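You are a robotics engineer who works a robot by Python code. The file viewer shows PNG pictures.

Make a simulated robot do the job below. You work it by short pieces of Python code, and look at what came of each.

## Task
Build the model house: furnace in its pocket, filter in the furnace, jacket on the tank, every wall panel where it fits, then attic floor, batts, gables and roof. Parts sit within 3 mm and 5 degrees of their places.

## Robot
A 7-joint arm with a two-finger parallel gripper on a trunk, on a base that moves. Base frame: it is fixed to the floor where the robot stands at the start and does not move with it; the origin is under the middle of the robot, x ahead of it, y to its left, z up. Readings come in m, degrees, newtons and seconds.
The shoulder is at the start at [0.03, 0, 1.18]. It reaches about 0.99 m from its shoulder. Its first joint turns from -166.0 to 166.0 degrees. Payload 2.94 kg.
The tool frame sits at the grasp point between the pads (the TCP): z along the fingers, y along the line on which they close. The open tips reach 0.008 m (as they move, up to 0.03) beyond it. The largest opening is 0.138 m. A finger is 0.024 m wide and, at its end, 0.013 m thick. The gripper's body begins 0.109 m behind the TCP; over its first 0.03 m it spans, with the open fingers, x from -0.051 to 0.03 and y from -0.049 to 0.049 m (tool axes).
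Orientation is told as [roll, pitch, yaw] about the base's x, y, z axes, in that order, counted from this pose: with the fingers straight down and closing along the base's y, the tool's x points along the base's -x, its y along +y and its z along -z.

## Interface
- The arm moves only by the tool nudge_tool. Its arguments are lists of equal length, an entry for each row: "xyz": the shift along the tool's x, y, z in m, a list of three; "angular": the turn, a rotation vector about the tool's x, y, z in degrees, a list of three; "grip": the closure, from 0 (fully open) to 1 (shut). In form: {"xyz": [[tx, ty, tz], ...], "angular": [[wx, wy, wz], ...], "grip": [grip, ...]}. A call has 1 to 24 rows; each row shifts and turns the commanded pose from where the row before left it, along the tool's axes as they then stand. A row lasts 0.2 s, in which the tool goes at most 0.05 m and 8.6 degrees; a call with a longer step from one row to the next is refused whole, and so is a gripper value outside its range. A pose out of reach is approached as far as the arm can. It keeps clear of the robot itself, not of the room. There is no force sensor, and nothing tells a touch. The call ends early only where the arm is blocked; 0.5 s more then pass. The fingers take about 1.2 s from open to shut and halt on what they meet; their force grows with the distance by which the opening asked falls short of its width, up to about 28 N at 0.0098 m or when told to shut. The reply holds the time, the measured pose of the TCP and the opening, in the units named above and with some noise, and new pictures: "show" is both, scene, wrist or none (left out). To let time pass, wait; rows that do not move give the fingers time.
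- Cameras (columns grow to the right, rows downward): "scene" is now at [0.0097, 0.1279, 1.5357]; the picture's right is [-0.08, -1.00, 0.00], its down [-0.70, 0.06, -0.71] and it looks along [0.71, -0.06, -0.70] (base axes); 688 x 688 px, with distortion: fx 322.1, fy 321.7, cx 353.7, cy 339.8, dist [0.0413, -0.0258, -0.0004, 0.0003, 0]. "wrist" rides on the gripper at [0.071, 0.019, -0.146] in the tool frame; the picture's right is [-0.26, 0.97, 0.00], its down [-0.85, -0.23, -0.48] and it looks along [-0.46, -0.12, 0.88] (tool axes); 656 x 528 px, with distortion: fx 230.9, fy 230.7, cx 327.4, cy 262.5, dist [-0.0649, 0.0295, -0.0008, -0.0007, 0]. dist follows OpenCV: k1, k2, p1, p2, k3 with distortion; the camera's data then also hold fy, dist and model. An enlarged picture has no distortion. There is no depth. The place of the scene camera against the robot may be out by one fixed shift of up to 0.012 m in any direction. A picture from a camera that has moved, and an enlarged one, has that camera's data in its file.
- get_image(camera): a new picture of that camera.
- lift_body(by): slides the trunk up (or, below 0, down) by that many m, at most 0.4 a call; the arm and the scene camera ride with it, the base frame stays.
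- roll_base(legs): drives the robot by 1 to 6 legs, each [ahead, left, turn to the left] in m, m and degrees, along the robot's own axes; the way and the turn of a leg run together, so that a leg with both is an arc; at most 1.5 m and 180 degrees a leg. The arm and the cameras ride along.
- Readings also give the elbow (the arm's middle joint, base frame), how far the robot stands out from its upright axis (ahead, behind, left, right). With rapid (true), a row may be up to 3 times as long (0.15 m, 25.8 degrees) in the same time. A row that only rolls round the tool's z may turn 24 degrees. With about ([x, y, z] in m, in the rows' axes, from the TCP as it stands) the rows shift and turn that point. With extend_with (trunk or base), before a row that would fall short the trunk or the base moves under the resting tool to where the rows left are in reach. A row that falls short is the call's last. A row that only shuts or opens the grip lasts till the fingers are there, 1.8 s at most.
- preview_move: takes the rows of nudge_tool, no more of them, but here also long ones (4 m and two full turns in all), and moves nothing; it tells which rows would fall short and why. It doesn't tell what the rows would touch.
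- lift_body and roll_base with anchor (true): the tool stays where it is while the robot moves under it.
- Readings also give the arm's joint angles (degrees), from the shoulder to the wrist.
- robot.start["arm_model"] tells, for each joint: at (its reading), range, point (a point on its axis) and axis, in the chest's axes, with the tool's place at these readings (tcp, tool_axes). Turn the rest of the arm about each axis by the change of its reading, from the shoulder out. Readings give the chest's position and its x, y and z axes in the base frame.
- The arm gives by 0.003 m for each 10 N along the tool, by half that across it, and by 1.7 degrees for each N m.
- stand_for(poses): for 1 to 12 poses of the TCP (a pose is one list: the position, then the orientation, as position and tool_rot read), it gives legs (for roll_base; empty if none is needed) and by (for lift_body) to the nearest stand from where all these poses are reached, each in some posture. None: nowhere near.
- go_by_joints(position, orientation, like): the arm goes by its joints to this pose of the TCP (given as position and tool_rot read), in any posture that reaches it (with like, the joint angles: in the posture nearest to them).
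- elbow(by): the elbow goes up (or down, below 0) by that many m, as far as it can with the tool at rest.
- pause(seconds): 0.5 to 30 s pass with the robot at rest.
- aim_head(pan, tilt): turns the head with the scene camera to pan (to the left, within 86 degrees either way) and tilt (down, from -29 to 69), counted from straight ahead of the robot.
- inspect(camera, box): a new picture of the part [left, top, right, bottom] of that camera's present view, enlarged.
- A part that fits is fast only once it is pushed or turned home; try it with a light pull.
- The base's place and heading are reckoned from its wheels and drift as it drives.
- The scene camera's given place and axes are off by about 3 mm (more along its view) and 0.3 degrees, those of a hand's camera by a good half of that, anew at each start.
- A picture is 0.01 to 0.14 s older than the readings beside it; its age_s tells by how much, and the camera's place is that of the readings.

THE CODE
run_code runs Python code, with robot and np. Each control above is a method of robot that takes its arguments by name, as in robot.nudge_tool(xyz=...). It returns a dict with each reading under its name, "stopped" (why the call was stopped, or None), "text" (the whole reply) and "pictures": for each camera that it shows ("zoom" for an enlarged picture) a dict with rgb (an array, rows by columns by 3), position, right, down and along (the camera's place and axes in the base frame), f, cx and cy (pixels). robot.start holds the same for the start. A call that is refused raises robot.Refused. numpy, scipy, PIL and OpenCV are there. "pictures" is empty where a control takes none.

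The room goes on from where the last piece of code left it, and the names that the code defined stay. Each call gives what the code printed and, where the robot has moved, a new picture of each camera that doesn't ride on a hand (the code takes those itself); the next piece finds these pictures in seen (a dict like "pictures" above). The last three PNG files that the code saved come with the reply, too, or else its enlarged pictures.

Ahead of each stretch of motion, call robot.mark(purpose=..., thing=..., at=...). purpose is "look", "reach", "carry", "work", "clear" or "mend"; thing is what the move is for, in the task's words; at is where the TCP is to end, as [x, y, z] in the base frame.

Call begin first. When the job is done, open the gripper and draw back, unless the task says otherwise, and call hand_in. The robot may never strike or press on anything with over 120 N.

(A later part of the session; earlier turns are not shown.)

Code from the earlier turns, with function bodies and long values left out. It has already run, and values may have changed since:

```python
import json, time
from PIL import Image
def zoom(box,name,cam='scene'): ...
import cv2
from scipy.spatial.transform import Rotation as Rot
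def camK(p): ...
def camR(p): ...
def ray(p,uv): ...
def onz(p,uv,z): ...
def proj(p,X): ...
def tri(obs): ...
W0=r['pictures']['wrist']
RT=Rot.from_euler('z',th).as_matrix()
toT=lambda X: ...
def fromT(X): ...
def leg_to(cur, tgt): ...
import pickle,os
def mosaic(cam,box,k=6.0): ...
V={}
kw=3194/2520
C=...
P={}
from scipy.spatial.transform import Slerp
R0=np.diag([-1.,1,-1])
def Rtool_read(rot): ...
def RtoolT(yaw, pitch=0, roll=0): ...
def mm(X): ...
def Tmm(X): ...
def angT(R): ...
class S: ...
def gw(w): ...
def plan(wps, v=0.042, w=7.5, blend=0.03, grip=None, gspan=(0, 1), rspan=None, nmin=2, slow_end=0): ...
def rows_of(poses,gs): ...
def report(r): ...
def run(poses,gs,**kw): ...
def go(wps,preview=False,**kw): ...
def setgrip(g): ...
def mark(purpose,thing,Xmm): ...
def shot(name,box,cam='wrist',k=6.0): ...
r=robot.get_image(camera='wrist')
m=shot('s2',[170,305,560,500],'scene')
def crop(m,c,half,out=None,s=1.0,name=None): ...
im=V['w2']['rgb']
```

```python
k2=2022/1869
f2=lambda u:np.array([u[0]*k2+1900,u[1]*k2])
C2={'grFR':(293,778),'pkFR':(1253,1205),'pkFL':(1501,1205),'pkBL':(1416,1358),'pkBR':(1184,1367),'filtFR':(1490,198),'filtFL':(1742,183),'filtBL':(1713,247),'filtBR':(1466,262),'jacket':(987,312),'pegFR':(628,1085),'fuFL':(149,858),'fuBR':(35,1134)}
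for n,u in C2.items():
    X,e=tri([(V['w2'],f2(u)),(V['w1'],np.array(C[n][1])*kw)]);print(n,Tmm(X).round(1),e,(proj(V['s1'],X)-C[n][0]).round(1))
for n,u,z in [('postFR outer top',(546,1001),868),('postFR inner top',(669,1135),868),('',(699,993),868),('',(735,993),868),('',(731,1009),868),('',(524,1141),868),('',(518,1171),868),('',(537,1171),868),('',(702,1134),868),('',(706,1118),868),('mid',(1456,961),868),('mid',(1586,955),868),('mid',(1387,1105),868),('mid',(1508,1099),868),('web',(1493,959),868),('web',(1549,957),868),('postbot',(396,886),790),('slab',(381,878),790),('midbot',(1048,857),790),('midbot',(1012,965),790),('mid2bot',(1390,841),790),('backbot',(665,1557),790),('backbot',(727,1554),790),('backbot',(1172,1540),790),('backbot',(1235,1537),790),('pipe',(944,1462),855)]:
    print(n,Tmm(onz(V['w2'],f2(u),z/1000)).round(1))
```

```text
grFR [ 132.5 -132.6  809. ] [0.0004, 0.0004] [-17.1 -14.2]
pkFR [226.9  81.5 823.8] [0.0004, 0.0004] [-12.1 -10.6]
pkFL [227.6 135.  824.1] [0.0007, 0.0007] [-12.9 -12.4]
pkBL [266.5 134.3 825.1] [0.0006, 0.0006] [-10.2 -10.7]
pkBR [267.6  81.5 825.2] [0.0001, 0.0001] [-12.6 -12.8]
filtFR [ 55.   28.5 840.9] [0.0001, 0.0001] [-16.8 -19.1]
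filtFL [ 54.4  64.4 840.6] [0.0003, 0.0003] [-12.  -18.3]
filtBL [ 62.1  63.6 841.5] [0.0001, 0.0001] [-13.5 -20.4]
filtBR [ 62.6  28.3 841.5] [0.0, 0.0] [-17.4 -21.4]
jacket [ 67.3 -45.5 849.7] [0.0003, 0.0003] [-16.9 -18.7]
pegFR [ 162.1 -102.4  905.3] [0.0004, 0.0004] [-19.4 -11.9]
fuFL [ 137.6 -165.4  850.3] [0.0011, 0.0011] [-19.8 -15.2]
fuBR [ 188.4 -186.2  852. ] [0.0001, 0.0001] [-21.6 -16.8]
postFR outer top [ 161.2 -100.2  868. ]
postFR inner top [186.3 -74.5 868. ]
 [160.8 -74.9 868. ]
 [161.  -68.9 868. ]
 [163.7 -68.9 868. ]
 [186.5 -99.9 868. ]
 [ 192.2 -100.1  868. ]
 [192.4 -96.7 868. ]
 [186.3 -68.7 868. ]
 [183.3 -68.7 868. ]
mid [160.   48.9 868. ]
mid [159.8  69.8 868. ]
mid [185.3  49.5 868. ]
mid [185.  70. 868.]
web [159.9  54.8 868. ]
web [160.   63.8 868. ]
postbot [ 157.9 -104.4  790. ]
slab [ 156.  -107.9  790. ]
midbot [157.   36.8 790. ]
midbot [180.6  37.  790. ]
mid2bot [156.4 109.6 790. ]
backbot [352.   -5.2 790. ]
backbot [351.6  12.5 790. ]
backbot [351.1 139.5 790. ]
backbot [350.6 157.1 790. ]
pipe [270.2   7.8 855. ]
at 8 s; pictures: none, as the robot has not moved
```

```python
src=r'''
from scipy.optimize import least_squares
from scipy.ndimage import map_coordinates, gaussian_filter1d
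from scipy.spatial import ConvexHull
_topo={}
def topo(n):
    if n not in _topo:
        faces=[list(range(n))[::-1],list(range(n,2*n))]+[[i,(i+1)%n,n+(i+1)%n,n+i] for i in range(n)]
        edges=[(i,(i+1)%n,0,2+i) for i in range(n)]+[(n+i,n+(i+1)%n,1,2+i) for i in range(n)]+[(i,n+i,2+(i-1)%n,2+i) for i in range(n)]
        _topo[n]=(faces,edges)
    return _topo[n]
def prim(name,v,use=1.0,smooth=False,occ=True,only=None): return dict(name=name,v=v,use=use,smooth=smooth,occ=occ,only=only)
def Rz(a):
    a=np.radians(a);c,s=np.cos(a),np.sin(a);return np.array([[c,-s,0],[s,c,0],[0,0,1.]])
def Rx(a):
    a=np.radians(a);c,s=np.cos(a),np.sin(a);return np.array([[1.,0,0],[0,c,-s],[0,s,c]])
def Ry(a):
    a=np.radians(a);c,s=np.cos(a),np.sin(a);return np.array([[c,0,s],[0,1.,0],[-s,0,c]])
def pose(q,n): return (Ry(q.get(n+'.ry',0))@Rx(q.get(n+'.rx',0))@Rz(q[n+'.a']) if False else Rz(q[n+'.a'])@Ry(q.get(n+'.ry',0))@Rx(q.get(n+'.rx',0)),np.array([q[n+'.x'],q[n+'.y'],q[n+'.z']]))
def box(name,F,x0,x1,y0,y1,z0,z1,**k):
    v=np.array([[x0,y0,z0],[x1,y0,z0],[x1,y1,z0],[x0,y1,z0],[x0,y0,z1],[x1,y0,z1],[x1,y1,z1],[x0,y1,z1]],float)
    return prim(name,v@F[0].T+F[1],**k)
_a24=np.arange(24)*2*np.pi/24;_c24=np.c_[np.cos(_a24),np.sin(_a24)]
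def cyl(name,F,x,y,r,z0,z1,**k):
    c=_c24*r+[x,y];v=np.r_[np.c_[c,np.full(24,z0)],np.c_[c,np.full(24,z1)]]
    return prim(name,v@F[0].T+F[1],smooth=True,**k)
def prismx(name,F,x0,x1,yz,**k):
    yz=np.array(yz,float);n=len(yz);v=np.r_[np.c_[np.full(n,x0),yz],np.c_[np.full(n,x1),yz]]
    return prim(name,v@F[0].T+F[1],**k)
def planes(P):
    v=P['v'];faces,_=topo(len(v)//2);c=v.mean(0);N=[];D=[]
    for f in faces:
        a,b,d=v[f[0]],v[f[len(f)//3]],v[f[2*len(f)//3]] if len(f)>4 else v[f[2]]
        if len(f)<=4: a,b,d=v[f[0]],v[f[1]],v[f[2]]
        n=np.cross(b-a,d-a);n/=np.linalg.norm(n)+1e-12
        if n@(a-c)<0:n=-n
        N.append(n);D.append(n@a)
    return np.array(N),np.array(D)
def tipz(w): return 8+100*(np.sqrt(1-((w/2-6)/100)**2)-0.777)
def gripper_prims(F,w):
    zt=tipz(w);out=[];h=w/2
    for s in(1,-1):
        for nm,(x,y0,y1,z0,z1) in dict(d=(12.5,h,h+14,zt-36,zt),k1=(15,h+4,h+24,zt-48,zt-26),m=(14,h,h+22,zt-76,zt-36),k2=(17,h+4,h+33,zt-90,zt-58)).items():
            out.append(box('g'+nm,F,-x,x,min(s*y0,s*y1),max(s*y0,s*y1),z0,z1,use=0))
        out.append(prismx('gp',F,-16,16,[(s*(h+2),zt-68),(s*(h+33),zt-74),(s*50,-120),(s*8,-120)],use=0))
    out.append(box('gb',F,-51,31,-49,49,-200,-108,use=0))
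    return out
def cam_nom(m): return RT.T@camR(m),Tmm(m['position'])
def rv(v):
    return cv2.Rodrigues(np.radians(np.array(v,float)))[0]
E6=['tx','ty','tz','rx','ry','rz']
CAM_T=np.array([71.,19,-146]);CAM_R=None
def toolpose(q,vn):
    R,c=cam_nom(V[vn]);Rt=R@CAM_R.T;pt=c-Rt@CAM_T
    d=[q.get(vn+'.'+e,0) for e in E6]
    return rv(d[3:])@Rt,pt+d[:3]
def campose(q,vn):
    m=V[vn]
    if m['cam']=='wrist':
        Rt,pt=toolpose(q,vn);d=[q.get('he.'+e,0) for e in E6]
        return Rt@rv(d[3:])@CAM_R,pt+Rt@(CAM_T+d[:3])
    R,c=cam_nom(m);d=[q.get('sc.'+e,0)+q.get(vn+'.'+e,0) for e in E6]
    return rv(d[3:])@R,c+d[:3]
def pj(q,vn,X,cp=None):
    R,c=cp or campose(q,vn);m=V[vn];Y=(np.asarray(X,float)-c)@R;f=m['f']*(1+q.get(m['cam']+'.f',0))
    return np.stack([Y[...,0]/Y[...,2]*f+m['cx'],Y[...,1]/Y[...,2]*f+m['cy']],-1)
def rayT(q,vn,uv):
    R,c=campose(q,vn);m=V[vn];f=m['f']*(1+q.get(m['cam']+'.f',0));d=R@np.array([(uv[0]-m['cx'])/f,(uv[1]-m['cy'])/f,1]);return c,d/np.linalg.norm(d)
def atz(q,vn,uv,z):
    c,d=rayT(q,vn,uv);return c+d*(z-c[2])/d[2]
def triT(q,obs):
    A=np.zeros((3,3));b=np.zeros(3);rs=[rayT(q,vn,uv) for vn,uv in obs]
    for c,d in rs: M=np.eye(3)-np.outer(d,d);A+=M;b+=M@c
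    X=np.linalg.solve(A,b);return X,[round(float(np.linalg.norm(np.cross(d,X-c))),2) for c,d in rs]
def inside(X,pl,eps=0): return (X@pl[0].T-pl[1]<eps).all(1)
def samples(q,vn,prims,step=14,sel=None,allv=False):
    m=V[vn];cp=campose(q,vn);R,c=cp;H,W=m['rgb'].shape[:2]
    occ=list(prims)
    if m['cam']=='wrist': occ=occ+gripper_prims(toolpose(q,vn),m['w'])
    PL=[planes(P) for P in occ];off=np.cumsum([0]+[len(P['v']) for P in prims]);rows=[];N1=[];N2=[]
    for i,P in enumerate(prims):
        if (P['use']<=0 and not allv) or (sel and not sel(P['name'])):continue
        v=P['v'];n=len(v)//2;N,D=PL[i];fr=N@c-D>0
        if (((v-c)@R)[:,2]<15).any():continue
        uv=pj(q,vn,v,cp)
        if uv[:,0].max()<0 or uv[:,0].min()>W or uv[:,1].max()<0 or uv[:,1].min()>H: continue
        for k,(a,b,f1,f2) in enumerate(topo(n)[1]):
            if P['only']=='top':
                if not(n<=k<2*n):continue
            elif not(fr[f1] or fr[f2]):continue
            if P['only']=='nobot' and k<n: continue
            if P['smooth'] and k>=2*n and fr[f1]==fr[f2]:continue
            L=np.linalg.norm(uv[a]-uv[b])
            if P['smooth'] and k<2*n: ts=[0.5]
            else:
                if L<14:continue
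                ts=np.linspace(7/L,1-7/L,min(60,max(2,int(L/step)))) if L>24 else [0.5]
            for t in ts: rows.append((off[i]+a,off[i]+b,t,i,k,float(fr[f1]!=fr[f2])));N1.append(N[f1]);N2.append(N[f2])
    if not rows: return None
    A=np.array(rows);N1=np.array(N1);N2=np.array(N2);VV=np.concatenate([P['v'] for P in prims]);a=A[:,0].astype(int);b=A[:,1].astype(int);t=A[:,2:3];pi=A[:,3].astype(int)
    X=VV[a]*(1-t)+VV[b]*t;uv=pj(q,vn,X,cp);ok=(uv[:,0]>12)&(uv[:,1]>12)&(uv[:,0]<W-12)&(uv[:,1]<H-12)
    d=c-X;in11=np.zeros(len(X),bool);in10=in11.copy();in01=in11.copy()
    for j,(N,D) in enumerate(PL):
        if not occ[j]['occ']:continue
        oth=pi!=j
        if occ[j].get('hollow'): oth=oth&np.array([prims[u]['name']!=occ[j]['hollow'] for u in pi])
        num=(D-0.12)-X@N.T;den=d@N.T
        with np.errstate(all='ignore'): tt=num/den
        t0=np.where(den<0,tt,-np.inf).max(1).clip(0,None);t1=np.where(den>0,tt,np.inf).min(1).clip(None,1)
        ok&=~((t0<t1)&oth)
        if j<len(prims):
            in11|=inside(X+.3*N1+.3*N2,(N,D))&oth;in10|=inside(X+.3*N1-.3*N2,(N,D))&oth;in01|=inside(X-.3*N1+.3*N2,(N,D))&oth
    ok&=~((in10|in01)&~in11)&~(in10&in01)
    for poly in m.get('mask',[]):
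        ok&=np.array([cv2.pointPolygonTest(np.array(poly,np.float32),(float(u),float(w)),False)<0 for u,w in uv])
    e=pj(q,vn,VV[b],cp)-pj(q,vn,VV[a],cp);e/=np.linalg.norm(e,axis=1)[:,None]+1e-9
    return dict(a=a[ok],b=b[ok],t=t[ok],pi=pi[ok],k=A[ok,4].astype(int),sil=A[ok,5],uv=uv[ok],e=e[ok],n=np.c_[-e[ok,1],e[ok,0]],dist=((X[ok]-c)@R)[:,2])
def associate(q,vn,prims,rmm,sel=None,rmin=3.0,thr=1.2):
    s=samples(q,vn,prims,sel=sel)
    if s is None or len(s['a'])==0:return None
    m=V[vn];im=m['rgb'];rp=np.maximum(rmm*m['f']/s['dist'],rmin);K=int(np.ceil(rp.max()))+4;ks=np.arange(-K,K+1.)
    prof=0
    for o in(-4,-2,0,2,4):
        Pp=(s['uv'][:,None]+s['n'][:,None]*ks[None,:,None]+s['e'][:,None]*o).astype(np.float32)
        prof=prof+cv2.remap(im,Pp[...,0],Pp[...,1],cv2.INTER_LINEAR).astype(float)/5
    blank=(prof.sum(2)<2).any(1)
    g=np.linalg.norm(gaussian_filter1d(prof,1.1,axis=1,order=1),axis=2)
    pk=np.zeros_like(g,bool);pk[:,1:-1]=(g[:,1:-1]>=g[:,:-2])&(g[:,1:-1]>g[:,2:])
    sc=np.where(pk&(np.abs(ks)[None]<=rp[:,None])&(g>thr),np.sqrt(g)*np.exp(-0.5*(ks[None]/(0.7*rp[:,None]))**2),0)
    j=sc.argmax(1).clip(1,len(ks)-2);i=np.arange(len(j));ok=(sc[i,j]>0)&~blank
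    den=g[i,j-1]-2*g[i,j]+g[i,j+1];dd=ks[j]+np.where(den<0,0.5*(g[i,j-1]-g[i,j+1])/np.minimum(den,-1e-9),0).clip(-1,1)
    s['obs']=s['uv']+s['n']*dd[:,None];s['g']=g[i,j];s['tot']=len(ok)
    use=np.array([P['use'] for P in prims])[s['pi']]
    s['w']=use*np.minimum(1,np.sqrt(s['g']/6))/np.hypot(0.8,0.12*m['f']/s['dist'])
    return {k:(v[ok] if isinstance(v,np.ndarray) else v) for k,v in s.items()}
def fit(q,views,free,scene,sched=(2,1.2,0.7,0.5),prior={},sel=None,verbose=True,extra=None):
    q=dict(q);free=list(free)
    for k in free:q.setdefault(k,0.0)
    pr={k:(v if isinstance(v,tuple) else (0.0,v)) for k,v in prior.items() if k in free};q0=dict(q)
    for rmm in sched:
        A={vn:associate(q,vn,scene(q,vn),rmm,sel) for vn in views};A={k:v for k,v in A.items() if v is not None and len(v['a'])}
        def resv(qq,vn):
            s=A[vn];VV=np.concatenate([P['v'] for P in scene(qq,vn)]);X=VV[s['a']]*(1-s['t'])+VV[s['b']]*s['t']
            return ((pj(qq,vn,X)-s['obs'])*s['n']).sum(1)*s['w']
        def res(qq): return np.concatenate([resv(qq,vn) for vn in A])
        def pres(qq): return np.array([(qq[k]-pr[k][0])/pr[k][1]*3 if k in pr else (qq[k]-q0[k])/20 for k in free]+(list(extra(qq)) if extra else []))
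        for it in range(3):
            r0=res(q);p0=pres(q)
            if it==0:
                rv0={vn:resv(q,vn) for vn in A};J=np.zeros((len(r0),len(free)));Jp=np.zeros((len(p0),len(free)))
                for i,k in enumerate(free):
                    h=1e-5 if k.endswith('.f') else 1e-2;qq=dict(q);qq[k]+=h;pre=k.split('.')[0].split('@')[-1]
                    J[:,i]=(np.concatenate([resv(qq,vn) if (pre not in V or pre==vn) else rv0[vn] for vn in A])-r0)/h;Jp[:,i]=(pres(qq)-p0)/h
            dx=np.zeros(len(free))
            for _ in range(8):
                rr=r0+J@dx;w=1/(1+(rr/max(1.0,rmm*1.5))**2);Hh=(J*w[:,None]).T@J+Jp.T@Jp;dx=-np.linalg.solve(Hh,(J*w[:,None]).T@r0+Jp.T@p0)
            for i,k in enumerate(free):q[k]+=dx[i]
    sd=dict(zip(free,3*np.sqrt(np.diag(np.linalg.inv(Hh)))))
    if verbose:
        for vn in A:
            r=resv(q,vn)/A[vn]['w'];print(vn,'n',len(r),'/',A[vn]['tot'],'med px',np.median(np.abs(r)).round(2),'inl',(np.abs(r*A[vn]['w'])<1.5).mean().round(2))
    fit.sd=sd;fit.A=A
    return q
def show(q,keys): print('  '.join('%s=%.2f(%.2f)'%(k,q[k],fit.sd.get(k,0)) for k in keys))
def overlay(q,vn,scene,name,X=None,half=None,s=None,sel=None,maxw=1300,boxpx=None):
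    m=V[vn];prims=scene(q,vn);sm=samples(q,vn,prims,step=5,sel=sel,allv=True);im=m['rgb'];H,W=im.shape[:2]
    if boxpx is not None:x0,y0,x1,y1=boxpx
    elif X is not None:
        c=pj(q,vn,X);x0,y0,x1,y1=c[0]-half[0],c[1]-half[1],c[0]+half[0],c[1]+half[1]
    else:
        x0,y0=np.maximum(sm['uv'].min(0)-40,0);x1,y1=np.minimum(sm['uv'].max(0)+40,[W,H])
    s=s or min(3,maxw/max(x1-x0,y1-y0));x0,y0=int(x0),int(y0)
    if s<1: im=cv2.GaussianBlur(im,(0,0),0.4/s)
    o=cv2.warpAffine(im,np.array([[s,0,-x0*s],[0,s,-y0*s]]),(int((x1-x0)*s),int((y1-y0)*s)),flags=cv2.INTER_CUBIC)
    if sm is not None:
        for u in (sm['uv']-[x0,y0])*s: cv2.circle(o,(int(u[0]*16),int(u[1]*16)),16,(255,0,255),-1,cv2.LINE_AA,4)
    if name: Image.fromarray(o).save(name+'.png');print(name,vn,'origin',x0,y0,'scale',round(s,3))
    return o
'''
open('lib.py','w').write(src);exec(src)
CAM_R=Rtool_read([0,0,0]).T@camR(W0);print(CAM_R)
for vn,rot in(('w2',S.last['tool_rot']),('w1',[0,0,35.4])):
    print(Rtool_read(rot).T@camR(V[vn]))
print(Rtool_read(S.last['tool_rot']).T@(V['w2']['position']-S.last['position']))
print(robot.start['text']);print(S.last['text'])
```

```text
[[-0.2617 -0.848  -0.4608]
 [ 0.9651 -0.2299 -0.1251]
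 [ 0.0002 -0.4775  0.8786]]
[[-0.2616 -0.8484 -0.4601]
 [ 0.9652 -0.2298 -0.1251]
 [ 0.0004 -0.4768  0.879 ]]
[[-0.2623 -0.8482 -0.4601]
 [ 0.965  -0.2304 -0.1254]
 [ 0.0004 -0.4769  0.879 ]]
[ 0.0708  0.0207 -0.143 ]
time_s: 0.0
position: [0.406, 0.1479, 1.1512]
tool_rot: [0.0, 0.1, 0.0]
width: 0.1378
joint angles: [-18.2, 5.9, 3.4, 108.2, -0.4, 65.9, 21.7]
elbow: [0.0984, 0.0241, 1.5343]
trunk travel left (down, up): [-0.4, 0.054]
robot x, y, heading: [-0.0, -0.0024, -0.0]
stands out: [0.458, 0.283, 0.283, 0.283]
chest position: [-0.0005, 0.0003, 1.1797]
chest axes: [[1.0, 0.0, 0.0], [0.0, 1.0, 0.0], [0.0, 0.0, 1.0]]
head pan, tilt: [-4.5, 44.8]
time_s: 7.9
position: [0.9956, -0.2676, 0.9362]
tool_rot: [0.0, 0.1, 48.0]
width: 0.0556
joint angles: [26.4, 41.9, -7.9, 92.7, 7.2, 46.0, -49.9]
elbow: [0.7197, -0.2635, 1.4253]
joints allow a turn about the tool's z of: [260.0, -170.0]
trunk travel left (down, up): [-0.4, 0.054]
robot x, y, heading: [0.4327, -0.3172, 35.3]
stands out: [0.541, 0.283, 0.283, 0.339]
chest position: [0.4318, -0.3178, 1.1796]
chest axes: [[0.8149, 0.5796, 0.0], [-0.5796, 0.8149, -0.0001], [-0.0001, 0.0, 1.0]]
head pan, tilt: [-4.5, 44.8]
at 8 s; pictures: none, as the robot has not moved
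```

```python
V['w1']['w']=137.8;V['w2']['w']=55.6
q={}
for n,u,z in [('postFR outer top',(546,1001),897),('postFR inner top',(669,1135),897),('mid',(1456,961),897),('mid',(1586,955),897),('mid',(1387,1105),897),('postbot',(396,886),817),('slab',(381,878),817),('midbot',(1048,857),817),('mid2bot',(1390,841),817),('backbot',(665,1557),817),('backbot',(1172,1540),817),('pipe',(944,1462),875),('jb',(770,380),800)]:
    print(n,atz(q,'w2',f2(u),z).round(1))
for n in C:
    if C[n][1] is None: continue
    z={'pegFL':905,'pegBL':905,'grFL':809,'grBL':809}.get(n,None)
    if n[:3] in('red','b1F','b1B','beF','beB','w1F','w1B','w2F','w2B','yFL','yFR','yBL','yBR','b2F','b2B','b3F','b3B'): z=882
    if n[:4]=='rack': z=805
    if z: print(n,atz(q,'w1',np.array(C[n][1])*kw,z).round(1))
```

```text
postFR outer top [ 152.3 -112.5  897. ]
postFR inner top [173.9 -90.3 897. ]
mid [151.3  16.1 897. ]
mid [151.2  34.1 897. ]
mid [173.1  16.7 897. ]
postbot [ 152.1 -112.4  817. ]
slab [ 150.5 -115.5  817. ]
midbot [151.4  15.7 817. ]
mid2bot [150.8  81.7 817. ]
backbot [328.2 -22.5 817. ]
backbot [327.3 108.7 817. ]
pipe [254.7  -9.8 875. ]
jb [ 69.2 -50.  800. ]
rackFR [ 22.3 243.7 805. ]
rackFL [ 19.5 588.8 805. ]
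rackBR [252.7 246.  805. ]
grFL [129.9 226.3 809. ]
grBL [366.4 227.5 809. ]
redFL [ 38.3 358.7 882. ]
redFR [ 37.5 302.8 882. ]
redBL [ 50.8 357.8 882. ]
redBR [ 51.3 302.2 882. ]
b1FL [ 36.1 538.9 882. ]
b1FR [ 36.5 469.9 882. ]
b1BL [ 49.4 539.5 882. ]
b1BR [ 49.9 470.5 882. ]
beFL [ 82.5 551.9 882. ]
beFR [ 83.  458.2 882. ]
beBL [ 95.9 552.6 882. ]
beBR [ 96.9 458.6 882. ]
w1FL [ 83.6 407.2 882. ]
w1FR [ 84.4 255.1 882. ]
w1BL [ 97.1 407.1 882. ]
w1BR [ 98.4 254.3 882. ]
w2FL [128.4 581.7 882. ]
w2FR [129.3 429.1 882. ]
w2BL [142.2 582.8 882. ]
w2BR [143.6 429.4 882. ]
yFL [130.7 386.1 882. ]
yFR [130.8 277.  882. ]
yBL [143.7 385.8 882. ]
yBR [144.8 276.9 882. ]
b2FL [175.1 566.6 882. ]
b2FR [176.5 445.6 882. ]
b2BL [188.7 567.6 882. ]
b2BR [190.2 445.8 882. ]
b3FL [177.4 366.3 882. ]
b3FR [178. 298. 882.]
b3BL [190.7 365.8 882. ]
b3BR [191.4 297.8 882. ]
pegFL [159.7 196.5 905. ]
pegBL [337.9 197.3 905. ]
at 8 s; pictures: none, as the robot has not moved
```

```python
src2=r'''
PAN=['red','b1','be','wa','wb','ye','b2','b3']
def house(q):
    F=pose(q,'H');o=[];ax,ay,c,fl,ft,wb,hp=[q['H.'+k] for k in('ax','ay','c','fl','ft','web','hp')];c=c/2;wb=wb/2
    o.append(box('H.slab',F,-ax-q['H.sm'],ax+q['H.sm'],-ay-q['H.sm'],ay+q['H.sm'],-q['H.sh'],0,use=0.3))
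    o.append(box('H.green',F,-ax-q['H.gm'],ax+q['H.gm'],-ay-q['H.gm'],ay+q['H.gm'],q['zt']-q['H.z'],-q['H.sh'],use=0))
    for sx in(-1,1):
        for sy in(-1,1):
            x,y=sx*ax,sy*ay;o.append(box('H.cp',F,x-c,x+c,y-c,y+c,0,hp))
            o.append(cyl('H.peg',F,x,y,q['H.pr'],hp,hp+q['H.ph'],use=0))
            for e in(-1,1):
                o.append(box('H.fl',F,*sorted([x+e*c,x+e*(c-ft)]),*sorted([y-sy*c,y-sy*(c+fl)]),0,hp))
                o.append(box('H.fl',F,*sorted([x-sx*c,x-sx*(c+fl)]),*sorted([y+e*c,y+e*(c-ft)]),0,hp))
    for sx,k in((-1,'f1'),(-1,'f2'),(1,'b1'),(1,'b2')):
        x,y=sx*ax,q['H.'+k];o.append(box('H.web',F,x-c,x+c,y-wb,y+wb,0,hp))
        for e in(-1,1):
            for g in(-1,1): o.append(box('H.fl',F,*sorted([x+e*c,x+e*(c-ft)]),*sorted([y+g*wb,y+g*(wb+fl)]),0,hp))
    x,y,a,b,t,h=[q['K.'+k] for k in('x','y','a','b','t','h')]
    for e in(-1,1):
        o.append(box('K.w',F,*sorted([x+e*a,x+e*(a+t)]),y-b,y+b,0,h));o.append(box('K.w',F,x-a-t,x+a+t,*sorted([y+e*b,y+e*(b+t)]),0,h))
    o.append(cyl('N.tank',F,q['N.x'],q['N.y'],q['N.r'],0,q['N.h'],use=0.7));o.append(cyl('N.pipe',F,q['N.x'],q['N.y'],q['N.pr'],q['N.h'],q['N.ph'],use=0.7))
    return o
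def rack(q):
    F=pose(q,'R');o=[box('R.base',F,-q['R.hx'],q['R.hx'],-q['R.hy'],q['R.hy'],q['zt']-q['R.z'],0,use=0.5)]
    for i in range(5):
        x=q['R.x0']+i*q['R.p']
        for e in(-1,1): o.append(box('R.rail',F,*sorted([x+e*q['R.g'],x+e*(q['R.g']+q['R.t'])]),-q['R.ly'],q['R.ly'],0,q['R.h'],use=0.7))
    return o
def part(q,n,F):
    if n in PAN: return [box(n,F,-q['P.t']/2,q['P.t']/2,-q[n+'.l']/2,q[n+'.l']/2,-q['P.h'],0)]
    if n in('g1','g2'):
        l,h0,h1=q['G.l']/2,q['G.h0'],q['G.h1'];return [prismx(n,F,-q['G.t']/2,q['G.t']/2,[(-l,0),(l,0),(l,h0),(0,h1),(-l,h0)])]
    if n=='fu':
        a,b,h,sa,sb,sd=[q['fu.'+k] for k in('ha','hb','h','sa','sb','sd')]
        return [box('fu',F,-a,a,-b,b,-h,0),box('fu.s',F,-sa,sa,-sb,sb,-sd,0.01,only='top',occ=False)]
    if n=='fi': return [box('fi',F,-q['fi.t']/2,q['fi.t']/2,-q['fi.l']/2,q['fi.l']/2,-q['fi.h'],0)]
    if n=='ja': return [cyl('ja',F,0,0,q['ja.r'],-q['ja.h'],0),cyl('ja.i',F,0,0,q['ja.ri'],-1,0.01,only='top',occ=False)]
    if n in BATT: return [box(n,F,-q['B.l']/2,q['B.l']/2,-q['B.w'+n[1]]/2,q['B.w'+n[1]]/2,-q['B.h'],0)]
    if n=='at': return attic(q,F)
    if n=='rf': return roof(q,F)
BATT=['bp1','bp2','by1','by2','bg1','bg2']
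def partpose(q,vn,key):
    F=pose(q,key)
    if key.startswith('h_'):
        Rt,pt=toolpose(q,vn) if V[vn]['cam']=='wrist' else toolpose(q,V[vn]['pair'])
        Rt=Rt@R0;return (Rt@F[0],Rt@F[1]+pt)
    return F
def scene(q,vn):
    st=V[vn]['state'];o=[]
    if st.get('H',True):o+=house(q)
    if st.get('R',True):o+=rack(q)
    for n,key in st.items():
        if n not in('H','R') and key: o+=part(q,n,partpose(q,vn,key))
    return o
def setq(n,**k):
    for a,b in k.items(): q[n+'.'+a]=float(b)
def keys(n,s): return [n+'.'+k for k in s.split()]
def vkeys(vn): return [vn+'.'+e for e in E6]
def vprior(vs,t=1.0,r=0.05):
    return {vn+'.'+e:(t if e[0]=='t' else r) for vn in vs for e in E6}
'''
open('lib2.py','w').write(src2);exec(src2)
q={'zt':801.}
setq('H',x=250.5,y=47.6,z=817,a=-0.3,ax=88.3,ay=149,c=22,fl=5,ft=2.5,web=8,hp=80,sm=14,sh=6,gm=32,pr=4,ph=8,f1=-23,f2=42.7,b1=-60.5,b2=70.5)
setq('K',x=-2,y=60,a=17,b=23.5,t=3,h=7)
setq('N',x=4.5,y=-57.5,r=15,h=52,pr=3,ph=62)
setq('R',x=137,y=417,z=805,a=0.35,hx=116,hy=172.5,x0=-93.5,p=46.7,g=9,t=4,ly=169,h=10)
setq('P',t=14,h=77)
for n,x,y,l in [('red',44.5,330.4,55.6),('b1',43,504.7,69),('be',89.6,505.3,93.8),('wa',90.9,331,152.5),('wb',135.9,505.7,153),('ye',137.5,331.4,109),('b2',182.6,506.4,121.3),('b3',184.4,332,68.2)]:
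    setq(n,x=x,y=y,z=882,a=0.35,l=l)
setq('G',t=14,l=160,h0=30,h1=70);setq('g1',x=230,y=332,z=805,a=0.35);setq('g2',x=229,y=506,z=805,a=0.35)
setq('fu',x=159,y=-181,z=851,a=-80,ha=15.5,hb=22,h=50,sa=5,sb=19,sd=25)
setq('fi',x=58.5,y=46.2,z=841,a=0.5,t=8,l=36,h=36)
setq('ja',x=67.3,y=-45.5,z=849.7,a=0,r=22.5,ri=17,h=49)
ST={n:n for n in PAN+['g1','g2','fu','fi','ja']}
for vn in V: V[vn]['state']=dict(ST)
# scene camera from hand-picked points
def pnp_sc(q,vn,Xs,uvs,pre='sc'):
    def f(x):
        qq=dict(q);qq.update({pre+'.'+e:v for e,v in zip(E6,x)});return np.r_[(pj(qq,vn,np.array(Xs))-uvs).ravel(),x[3:]/0.4,x[:3]/15]
    x=least_squares(f,np.zeros(6),loss='soft_l1').x;q.update({pre+'.'+e:v for e,v in zip(E6,x)});print(x,np.abs(f(x)).max())
Xs=[];us=[]
for n,u in C2.items(): Xs.append(triT(q,[('w2',f2(u)),('w1',np.array(C[n][1])*kw)])[0]);us.append(C[n][0])
for n in C:
    if n[:3] in('red','b1F','b1B','beF','beB','w1F','w1B','w2F','w2B','b2F','b2B','b3F','b3B'): Xs.append(atz(q,'w1',np.array(C[n][1])*kw,882));us.append(C[n][0])
pnp_sc(q,'s1',Xs,np.array(us))
overlay(q,'s2',scene,'z1',maxw=1900);overlay(q,'w2',scene,'z2',maxw=1600,boxpx=(1750,100,3900,2100));overlay(q,'w1',scene,'z3',maxw=1900)
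```

```text
[ 5.3542 -1.028  -0.691   0.2509 -0.1335  0.3244] 4.351134510451061
z1 s2 origin 19 122 scale 0.935
z2 w2 origin 1750 100 scale 0.744
z3 w1 origin 703 118 scale 0.773
at 8 s; pictures: z1.png, z2.png, z3.png
```

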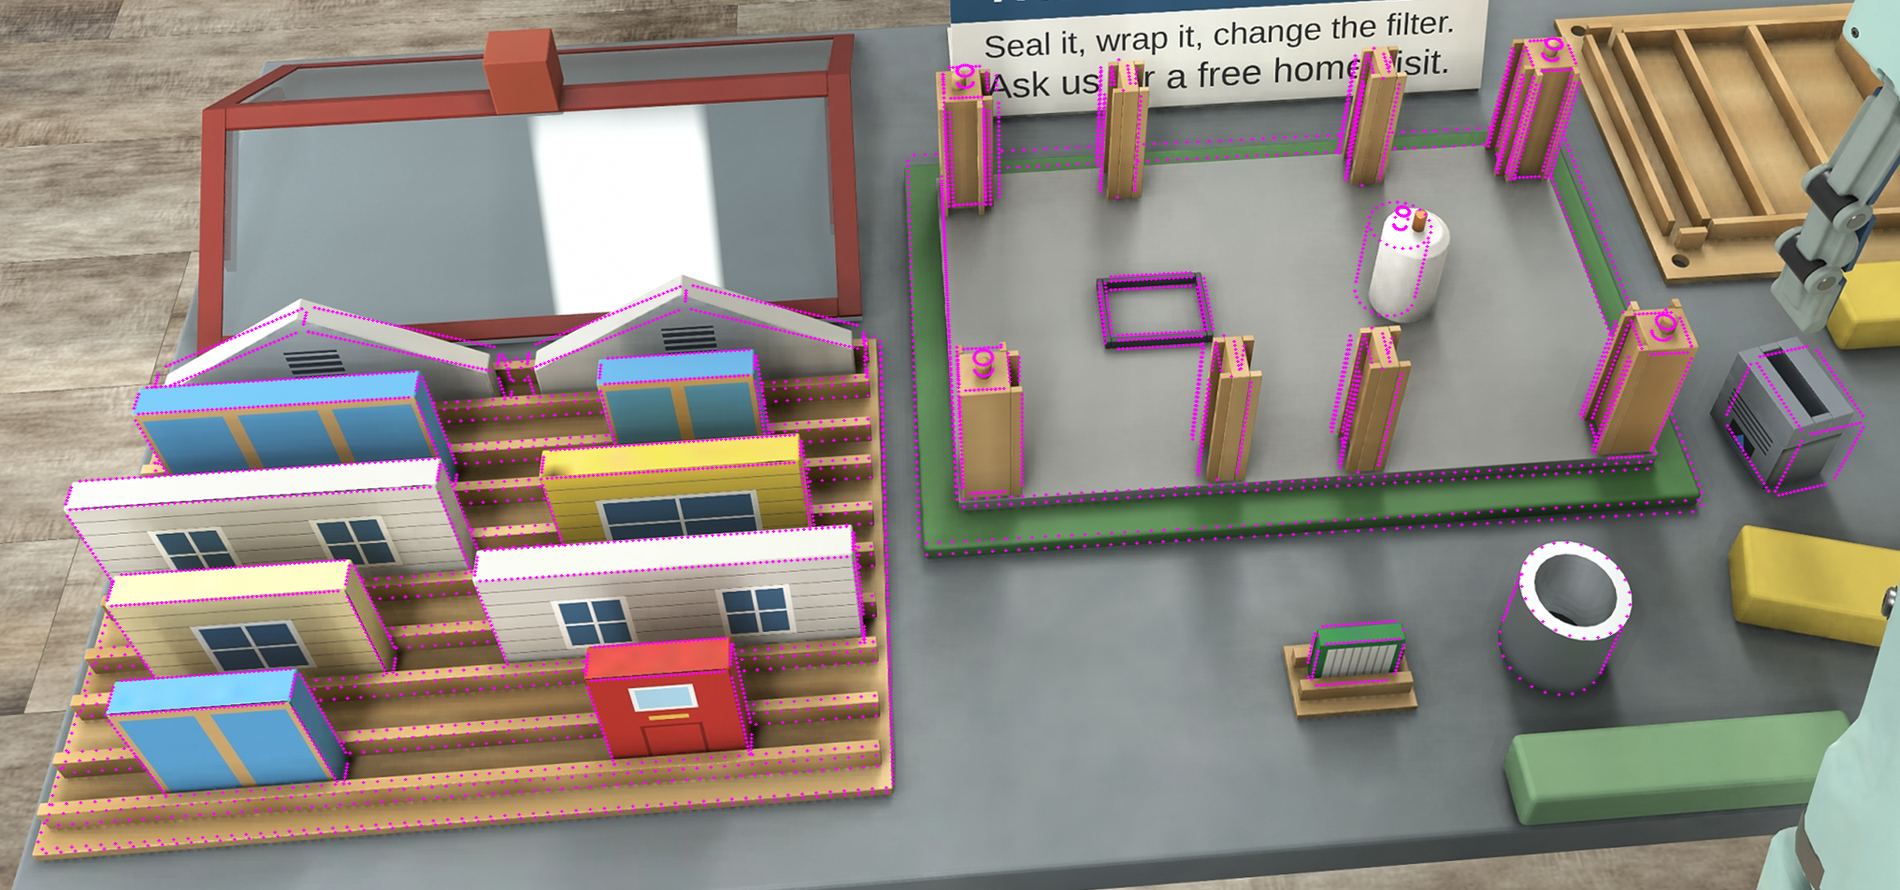

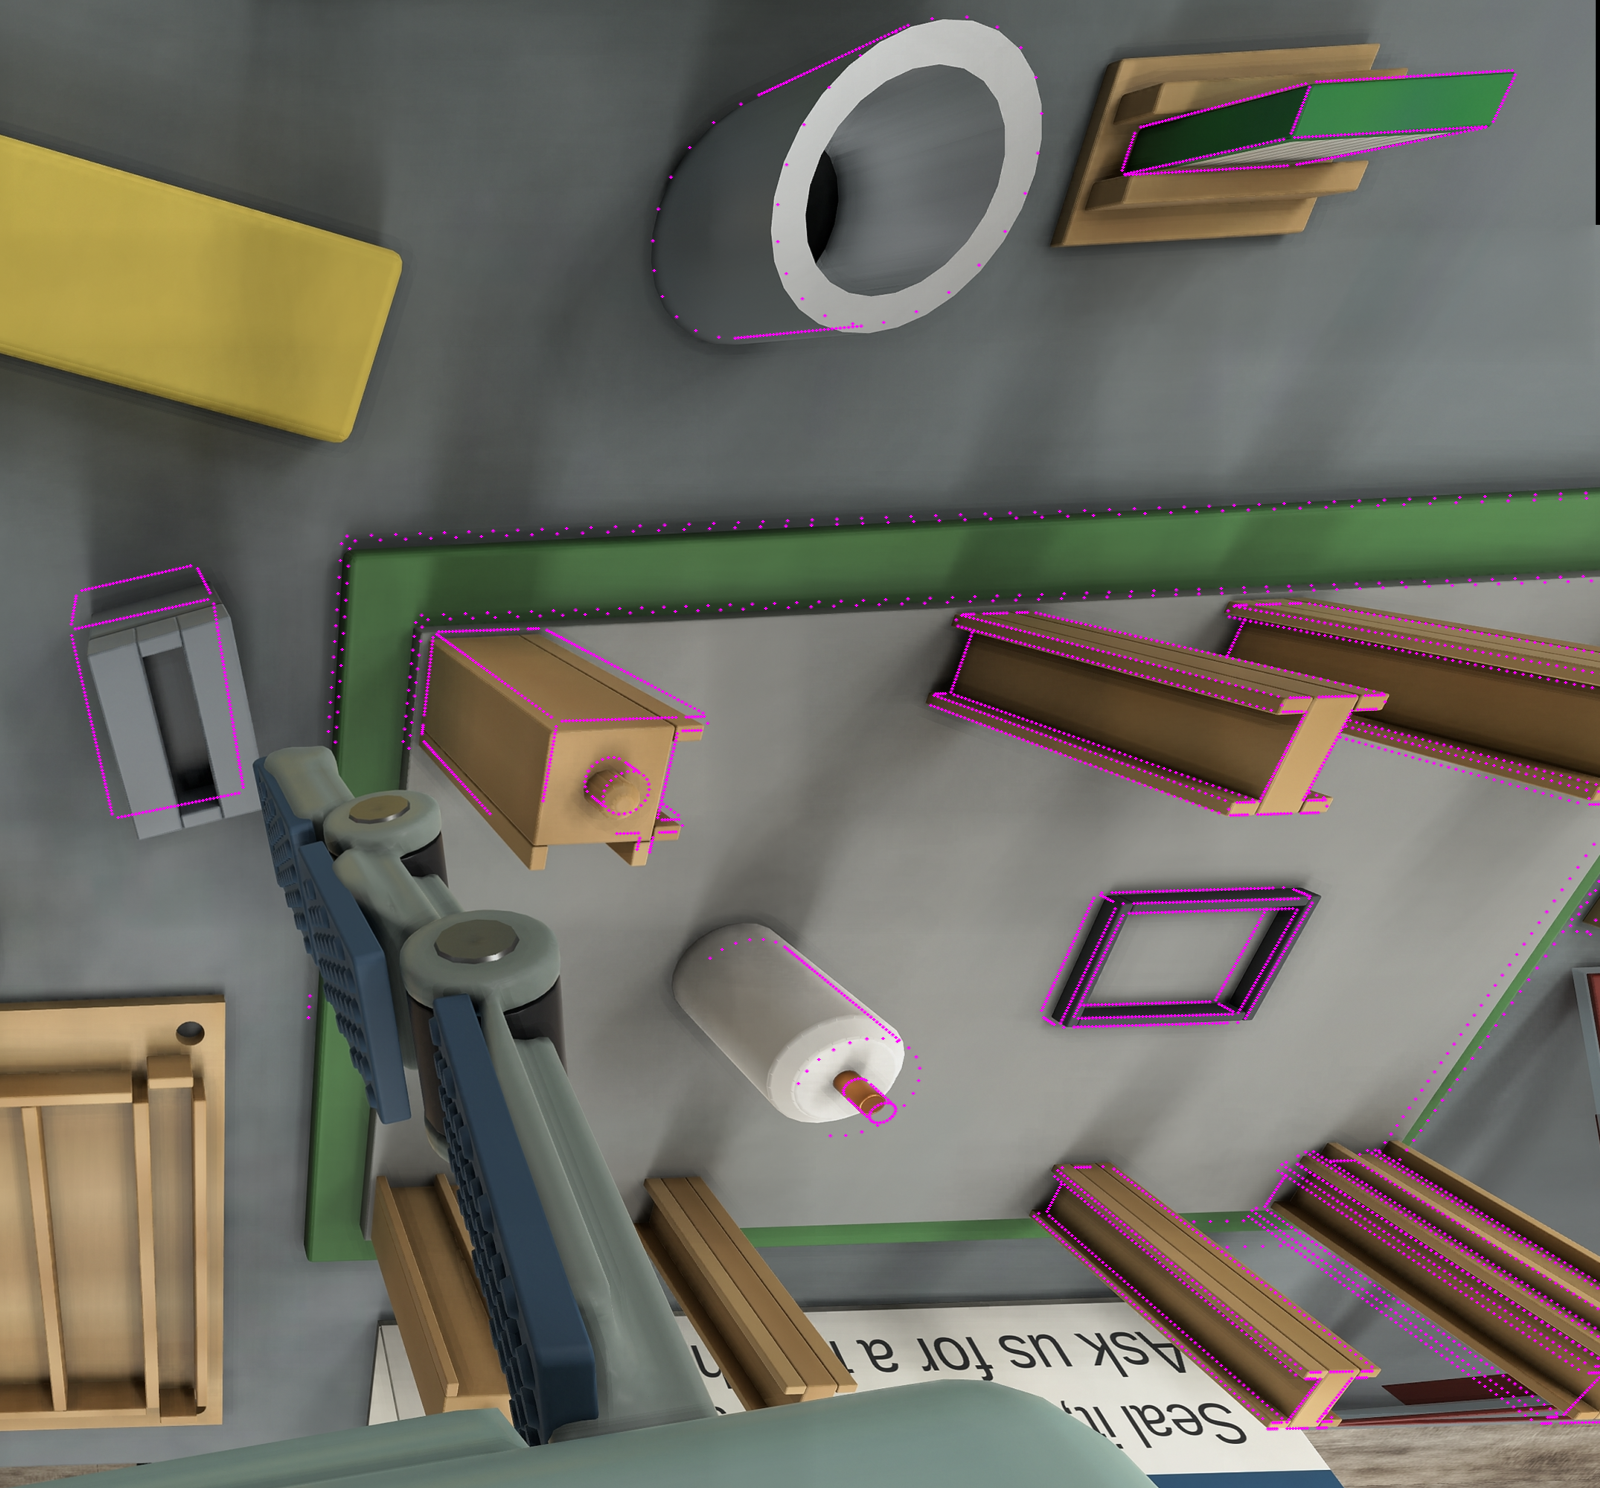

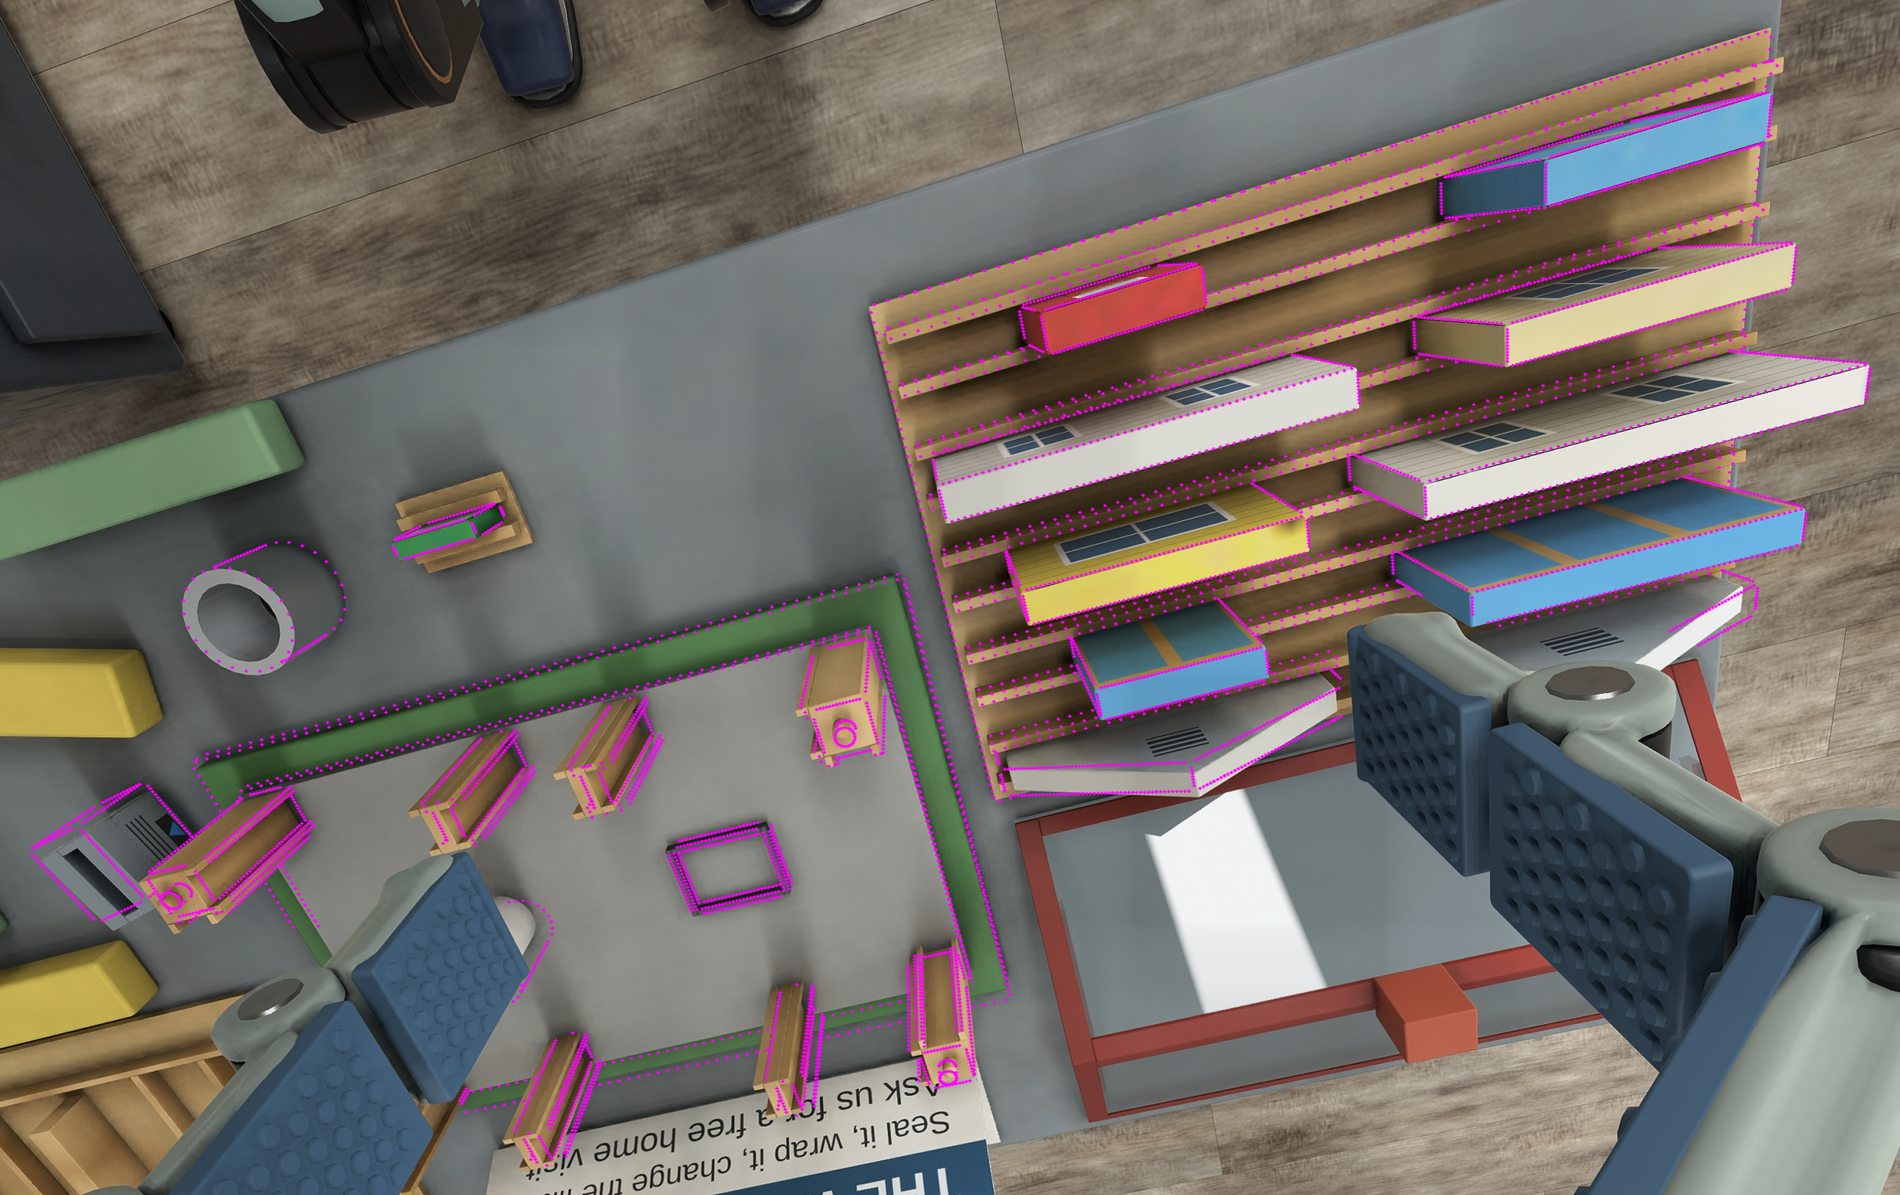

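```python
src=src.replace("ok&=~((in10|in01)&~in11)&~(in10&in01)","ok&=(~((in10|in01)&~in11)&~(in10&in01))|np.array([prims[u]['only']=='top' for u in pi])")
src=src.replace("k1=(15,h+4,h+24,zt-48,zt-26),m=(14,h,h+22,zt-76,zt-36),k2=(17,h+4,h+33,zt-90,zt-58)","k1=(14,h+3,h+21,zt-47,zt-28),m=(13,h,h+17,zt-76,zt-36),k2=(15,h+3,h+24,zt-86,zt-62)").replace("(s*(h+33),zt-74),(s*50,-120),(s*8,-120)","(s*(h+22),zt-74),(s*32,-120),(s*6,-120)")
_c=CAM_R;exec(src);CAM_R=_c;open('lib.py','w').write(src)
X,e=triT(q,[('w2',f2((944,1462))),('s1',(1539,350))]);print(X,e)
setq('N',x=X[0]-q['H.x'],y=X[1]-q['H.y'],ph=X[2]-817,h=X[2]-817-12)
print(atz(q,'w2',f2((149,858)),851),atz(q,'w2',f2((35,1134)),851))
setq('fu',x=163.3,y=-176,a=-78);setq('G',l=154,h0=32,h1=73);setq('H',gm=30,sm=13);setq('R',h=12)
views=['w1','w2','s2']
GEO=keys('H','x y z a ax ay f1 f2 b1 b2')
pri={**vprior(['w1','w2']),**{'he.'+e:(1.5 if e[0]=='t' else 0.17) for e in E6},**{'sc.'+e:(8 if e[0]=='t' else 0.3) for e in E6},'H.hp':(80,2),'P.h':(77,2),'zt':(801,2)}
PK=sum([keys(n,'x y a l') for n in PAN],[])
def tie(qq): return [(qq[n+'.z']-qq['red.z'])*30 for n in PAN[1:]]+[(qq['red.z']-qq['P.h']-qq['R.z'])*30,(qq['g1.z']-qq['R.z'])*30,(qq['g2.z']-qq['R.z'])*30,(qq['fu.z']-qq['fu.h']-qq['zt'])*30,(qq['ja.z']-qq['ja.h']-qq['zt'])*30]
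free=GEO+PK+[n+'.z' for n in PAN]+keys('R','x y z a')+vkeys('w1')+vkeys('w2')+vkeys('he')+vkeys('sc')+keys('K','x y')+keys('N','x y')+keys('fu','x y z a h')+keys('fi','x y z a')+keys('ja','x y z h r ri')+keys('g1','x y z')+keys('g2','x y z')+['zt']
t0=time.time()
q=fit(q,views,free,scene,sched=(2.5,2,1.5),prior=pri,extra=tie)
free+=keys('H','c fl ft web hp sm sh')+keys('K','a b t h')+keys('N','r h pr ph')+keys('R','hx hy x0 p g t ly h')+keys('P','t h')+keys('G','t l h0 h1')+keys('fu','ha hb sa sb')+keys('fi','t l h')
q=fit(q,views,free,scene,sched=(1.5,1,0.7,0.5),prior=pri,extra=tie);print(time.time()-t0)
show(q,free)
overlay(q,'w2',scene,'z2',maxw=1600,boxpx=(1750,100,3900,2100));overlay(q,'s2',scene,'z1',maxw=1900)
```

```text
[248.8229 -16.7456 883.0382] [0.24, 0.24]
[ 138.6006 -165.4072  851.    ] [ 188.746  -186.2048  851.    ]
w1 n 2999 / 3083 med px 1.16 inl 0.72
w2 n 1896 / 2008 med px 1.24 inl 0.65
s2 n 2323 / 2510 med px 0.93 inl 0.77
w1 n 2891 / 3011 med px 0.44 inl 0.91
w2 n 1827 / 1998 med px 0.55 inl 0.9
s2 n 2344 / 2486 med px 0.42 inl 0.88
17.85083317756653
H.x=251.68(1.62)  H.y=48.45(1.60)  H.z=817.92(1.41)  H.a=0.22(0.10)  H.ax=89.25(0.24)  H.ay=149.52(0.39)  H.f1=-22.54(0.16)  H.f2=44.35(0.21)  H.b1=-63.13(0.25)  H.b2=71.84(0.21)  red.x=45.11(1.68)  red.y=331.85(1.76)  red.a=0.34(0.39)  red.l=55.06(0.40)  b1.x=43.93(1.78)  b1.y=505.03(2.01)  b1.a=0.37(0.20)  b1.l=68.53(0.46)  be.x=90.63(1.77)  be.y=506.04(2.01)  be.a=0.47(0.18)  be.l=93.36(0.47)  wa.x=91.64(1.67)  wa.y=332.37(1.76)  wa.a=0.42(0.14)  wa.l=151.89(0.56)  wb.x=137.07(1.77)  wb.y=506.49(2.01)  wb.a=0.40(0.14)  wb.l=152.23(0.61)  ye.x=138.20(1.67)  ye.y=332.74(1.75)  ye.a=0.42(0.22)  ye.l=108.57(0.48)  b2.x=183.31(1.79)  b2.y=506.78(2.02)  b2.a=0.33(0.18)  b2.l=120.84(0.57)  b3.x=184.36(1.69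)  b3.y=333.17(1.76)  b3.a=0.38(0.44)  b3.l=68.26(0.45)  red.z=884.14(1.41)  b1.z=884.14(1.41)  be.z=884.15(1.41)  wa.z=884.14(1.41)  wb.z=884.14(1.41)  ye.z=884.14(1.41)  b2.z=884.13(1.41)  b3.z=884.14(1.41)  R.x=137.57(1.78)  R.y=419.78(1.87)  R.z=804.27(1.47)  R.a=0.41(0.10)  w1.tx=-0.12(0.81)  w1.ty=0.24(0.91)  w1.tz=0.30(0.78)  w1.rx=-0.01(0.04)  w1.ry=0.01(0.04)  w1.rz=-0.02(0.04)  w2.tx=0.03(0.82)  w2.ty=-0.22(0.91)  w2.tz=-0.79(0.74)  w2.rx=0.04(0.04)  w2.ry=-0.02(0.04)  w2.rz=0.01(0.04)  he.tx=0.31(1.45)  he.ty=0.05(1.44)  he.tz=1.12(1.26)  he.rx=-0.24(0.05)  he.ry=-0.19(0.05)  he.rz=0.09(0.10)  sc.tx=5.88(2.14)  sc.ty=-1.31(1.99)  sc.tz=-2.48(1.89)  sc.rx=0.44(0.06)  sc.ry=-0.24(0.07)  sc.rz=0.23(0.10)  K.x=-1.82(0.11)  K.y=62.66(0.23)  N.x=-1.97(0.20)  N.y=-64.01(0.26)  fu.x=164.23(1.65)  fu.y=-175.29(1.70)  fu.z=848.91(1.40)  fu.a=-77.01(0.30)  fu.h=45.78(0.47)  fi.x=59.35(1.61)  fi.y=47.80(1.61)  fi.z=839.76(1.39)  fi.a=1.09(0.23)  ja.x=68.61(1.62)  ja.y=-44.05(1.62)  ja.z=847.51(1.37)  ja.h=44.38(0.45)  ja.r=23.07(0.09)  ja.ri=17.01(0.09)  g1.x=230.75(1.79)  g1.y=333.54(1.77)  g1.z=804.27(1.47)  g2.x=229.67(1.95)  g2.y=507.29(2.06)  g2.z=804.27(1.47)  zt=803.13(1.42)  H.c=22.05(0.08)  H.fl=4.73(0.07)  H.ft=2.88(0.05)  H.web=8.64(0.15)  H.hp=78.63(0.26)  H.sm=12.93(0.18)  H.sh=7.24(0.85)  K.a=17.25(0.10)  K.b=23.95(0.12)  K.t=2.75(0.12)  K.h=5.60(0.14)  N.r=15.98(0.12)  N.h=50.43(0.39)  N.pr=2.88(0.15)  N.ph=63.77(0.38)  R.hx=115.64(0.56)  R.hy=173.10(0.51)  R.x0=-92.57(0.53)  R.p=46.36(0.13)  R.g=8.22(0.06)  R.t=4.77(0.08)  R.ly=169.14(0.54)  R.h=13.53(0.24)  P.t=13.49(0.08)  P.h=79.86(0.41)  G.t=11.80(0.20)  G.l=151.06(0.87)  G.h0=30.10(1.04)  G.h1=79.94(0.92)  fu.ha=15.80(0.10)  fu.hb=22.30(0.13)  fu.sa=5.02(0.10)  fu.sb=18.97(0.20)  fi.t=8.27(0.10)  fi.l=35.93(0.32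)  fi.h=35.24(0.45)
z2 w2 origin 1750 100 scale 0.744
z1 s2 origin 14 117 scale 0.938
at 8 s; pictures: z2.png, z1.png
```

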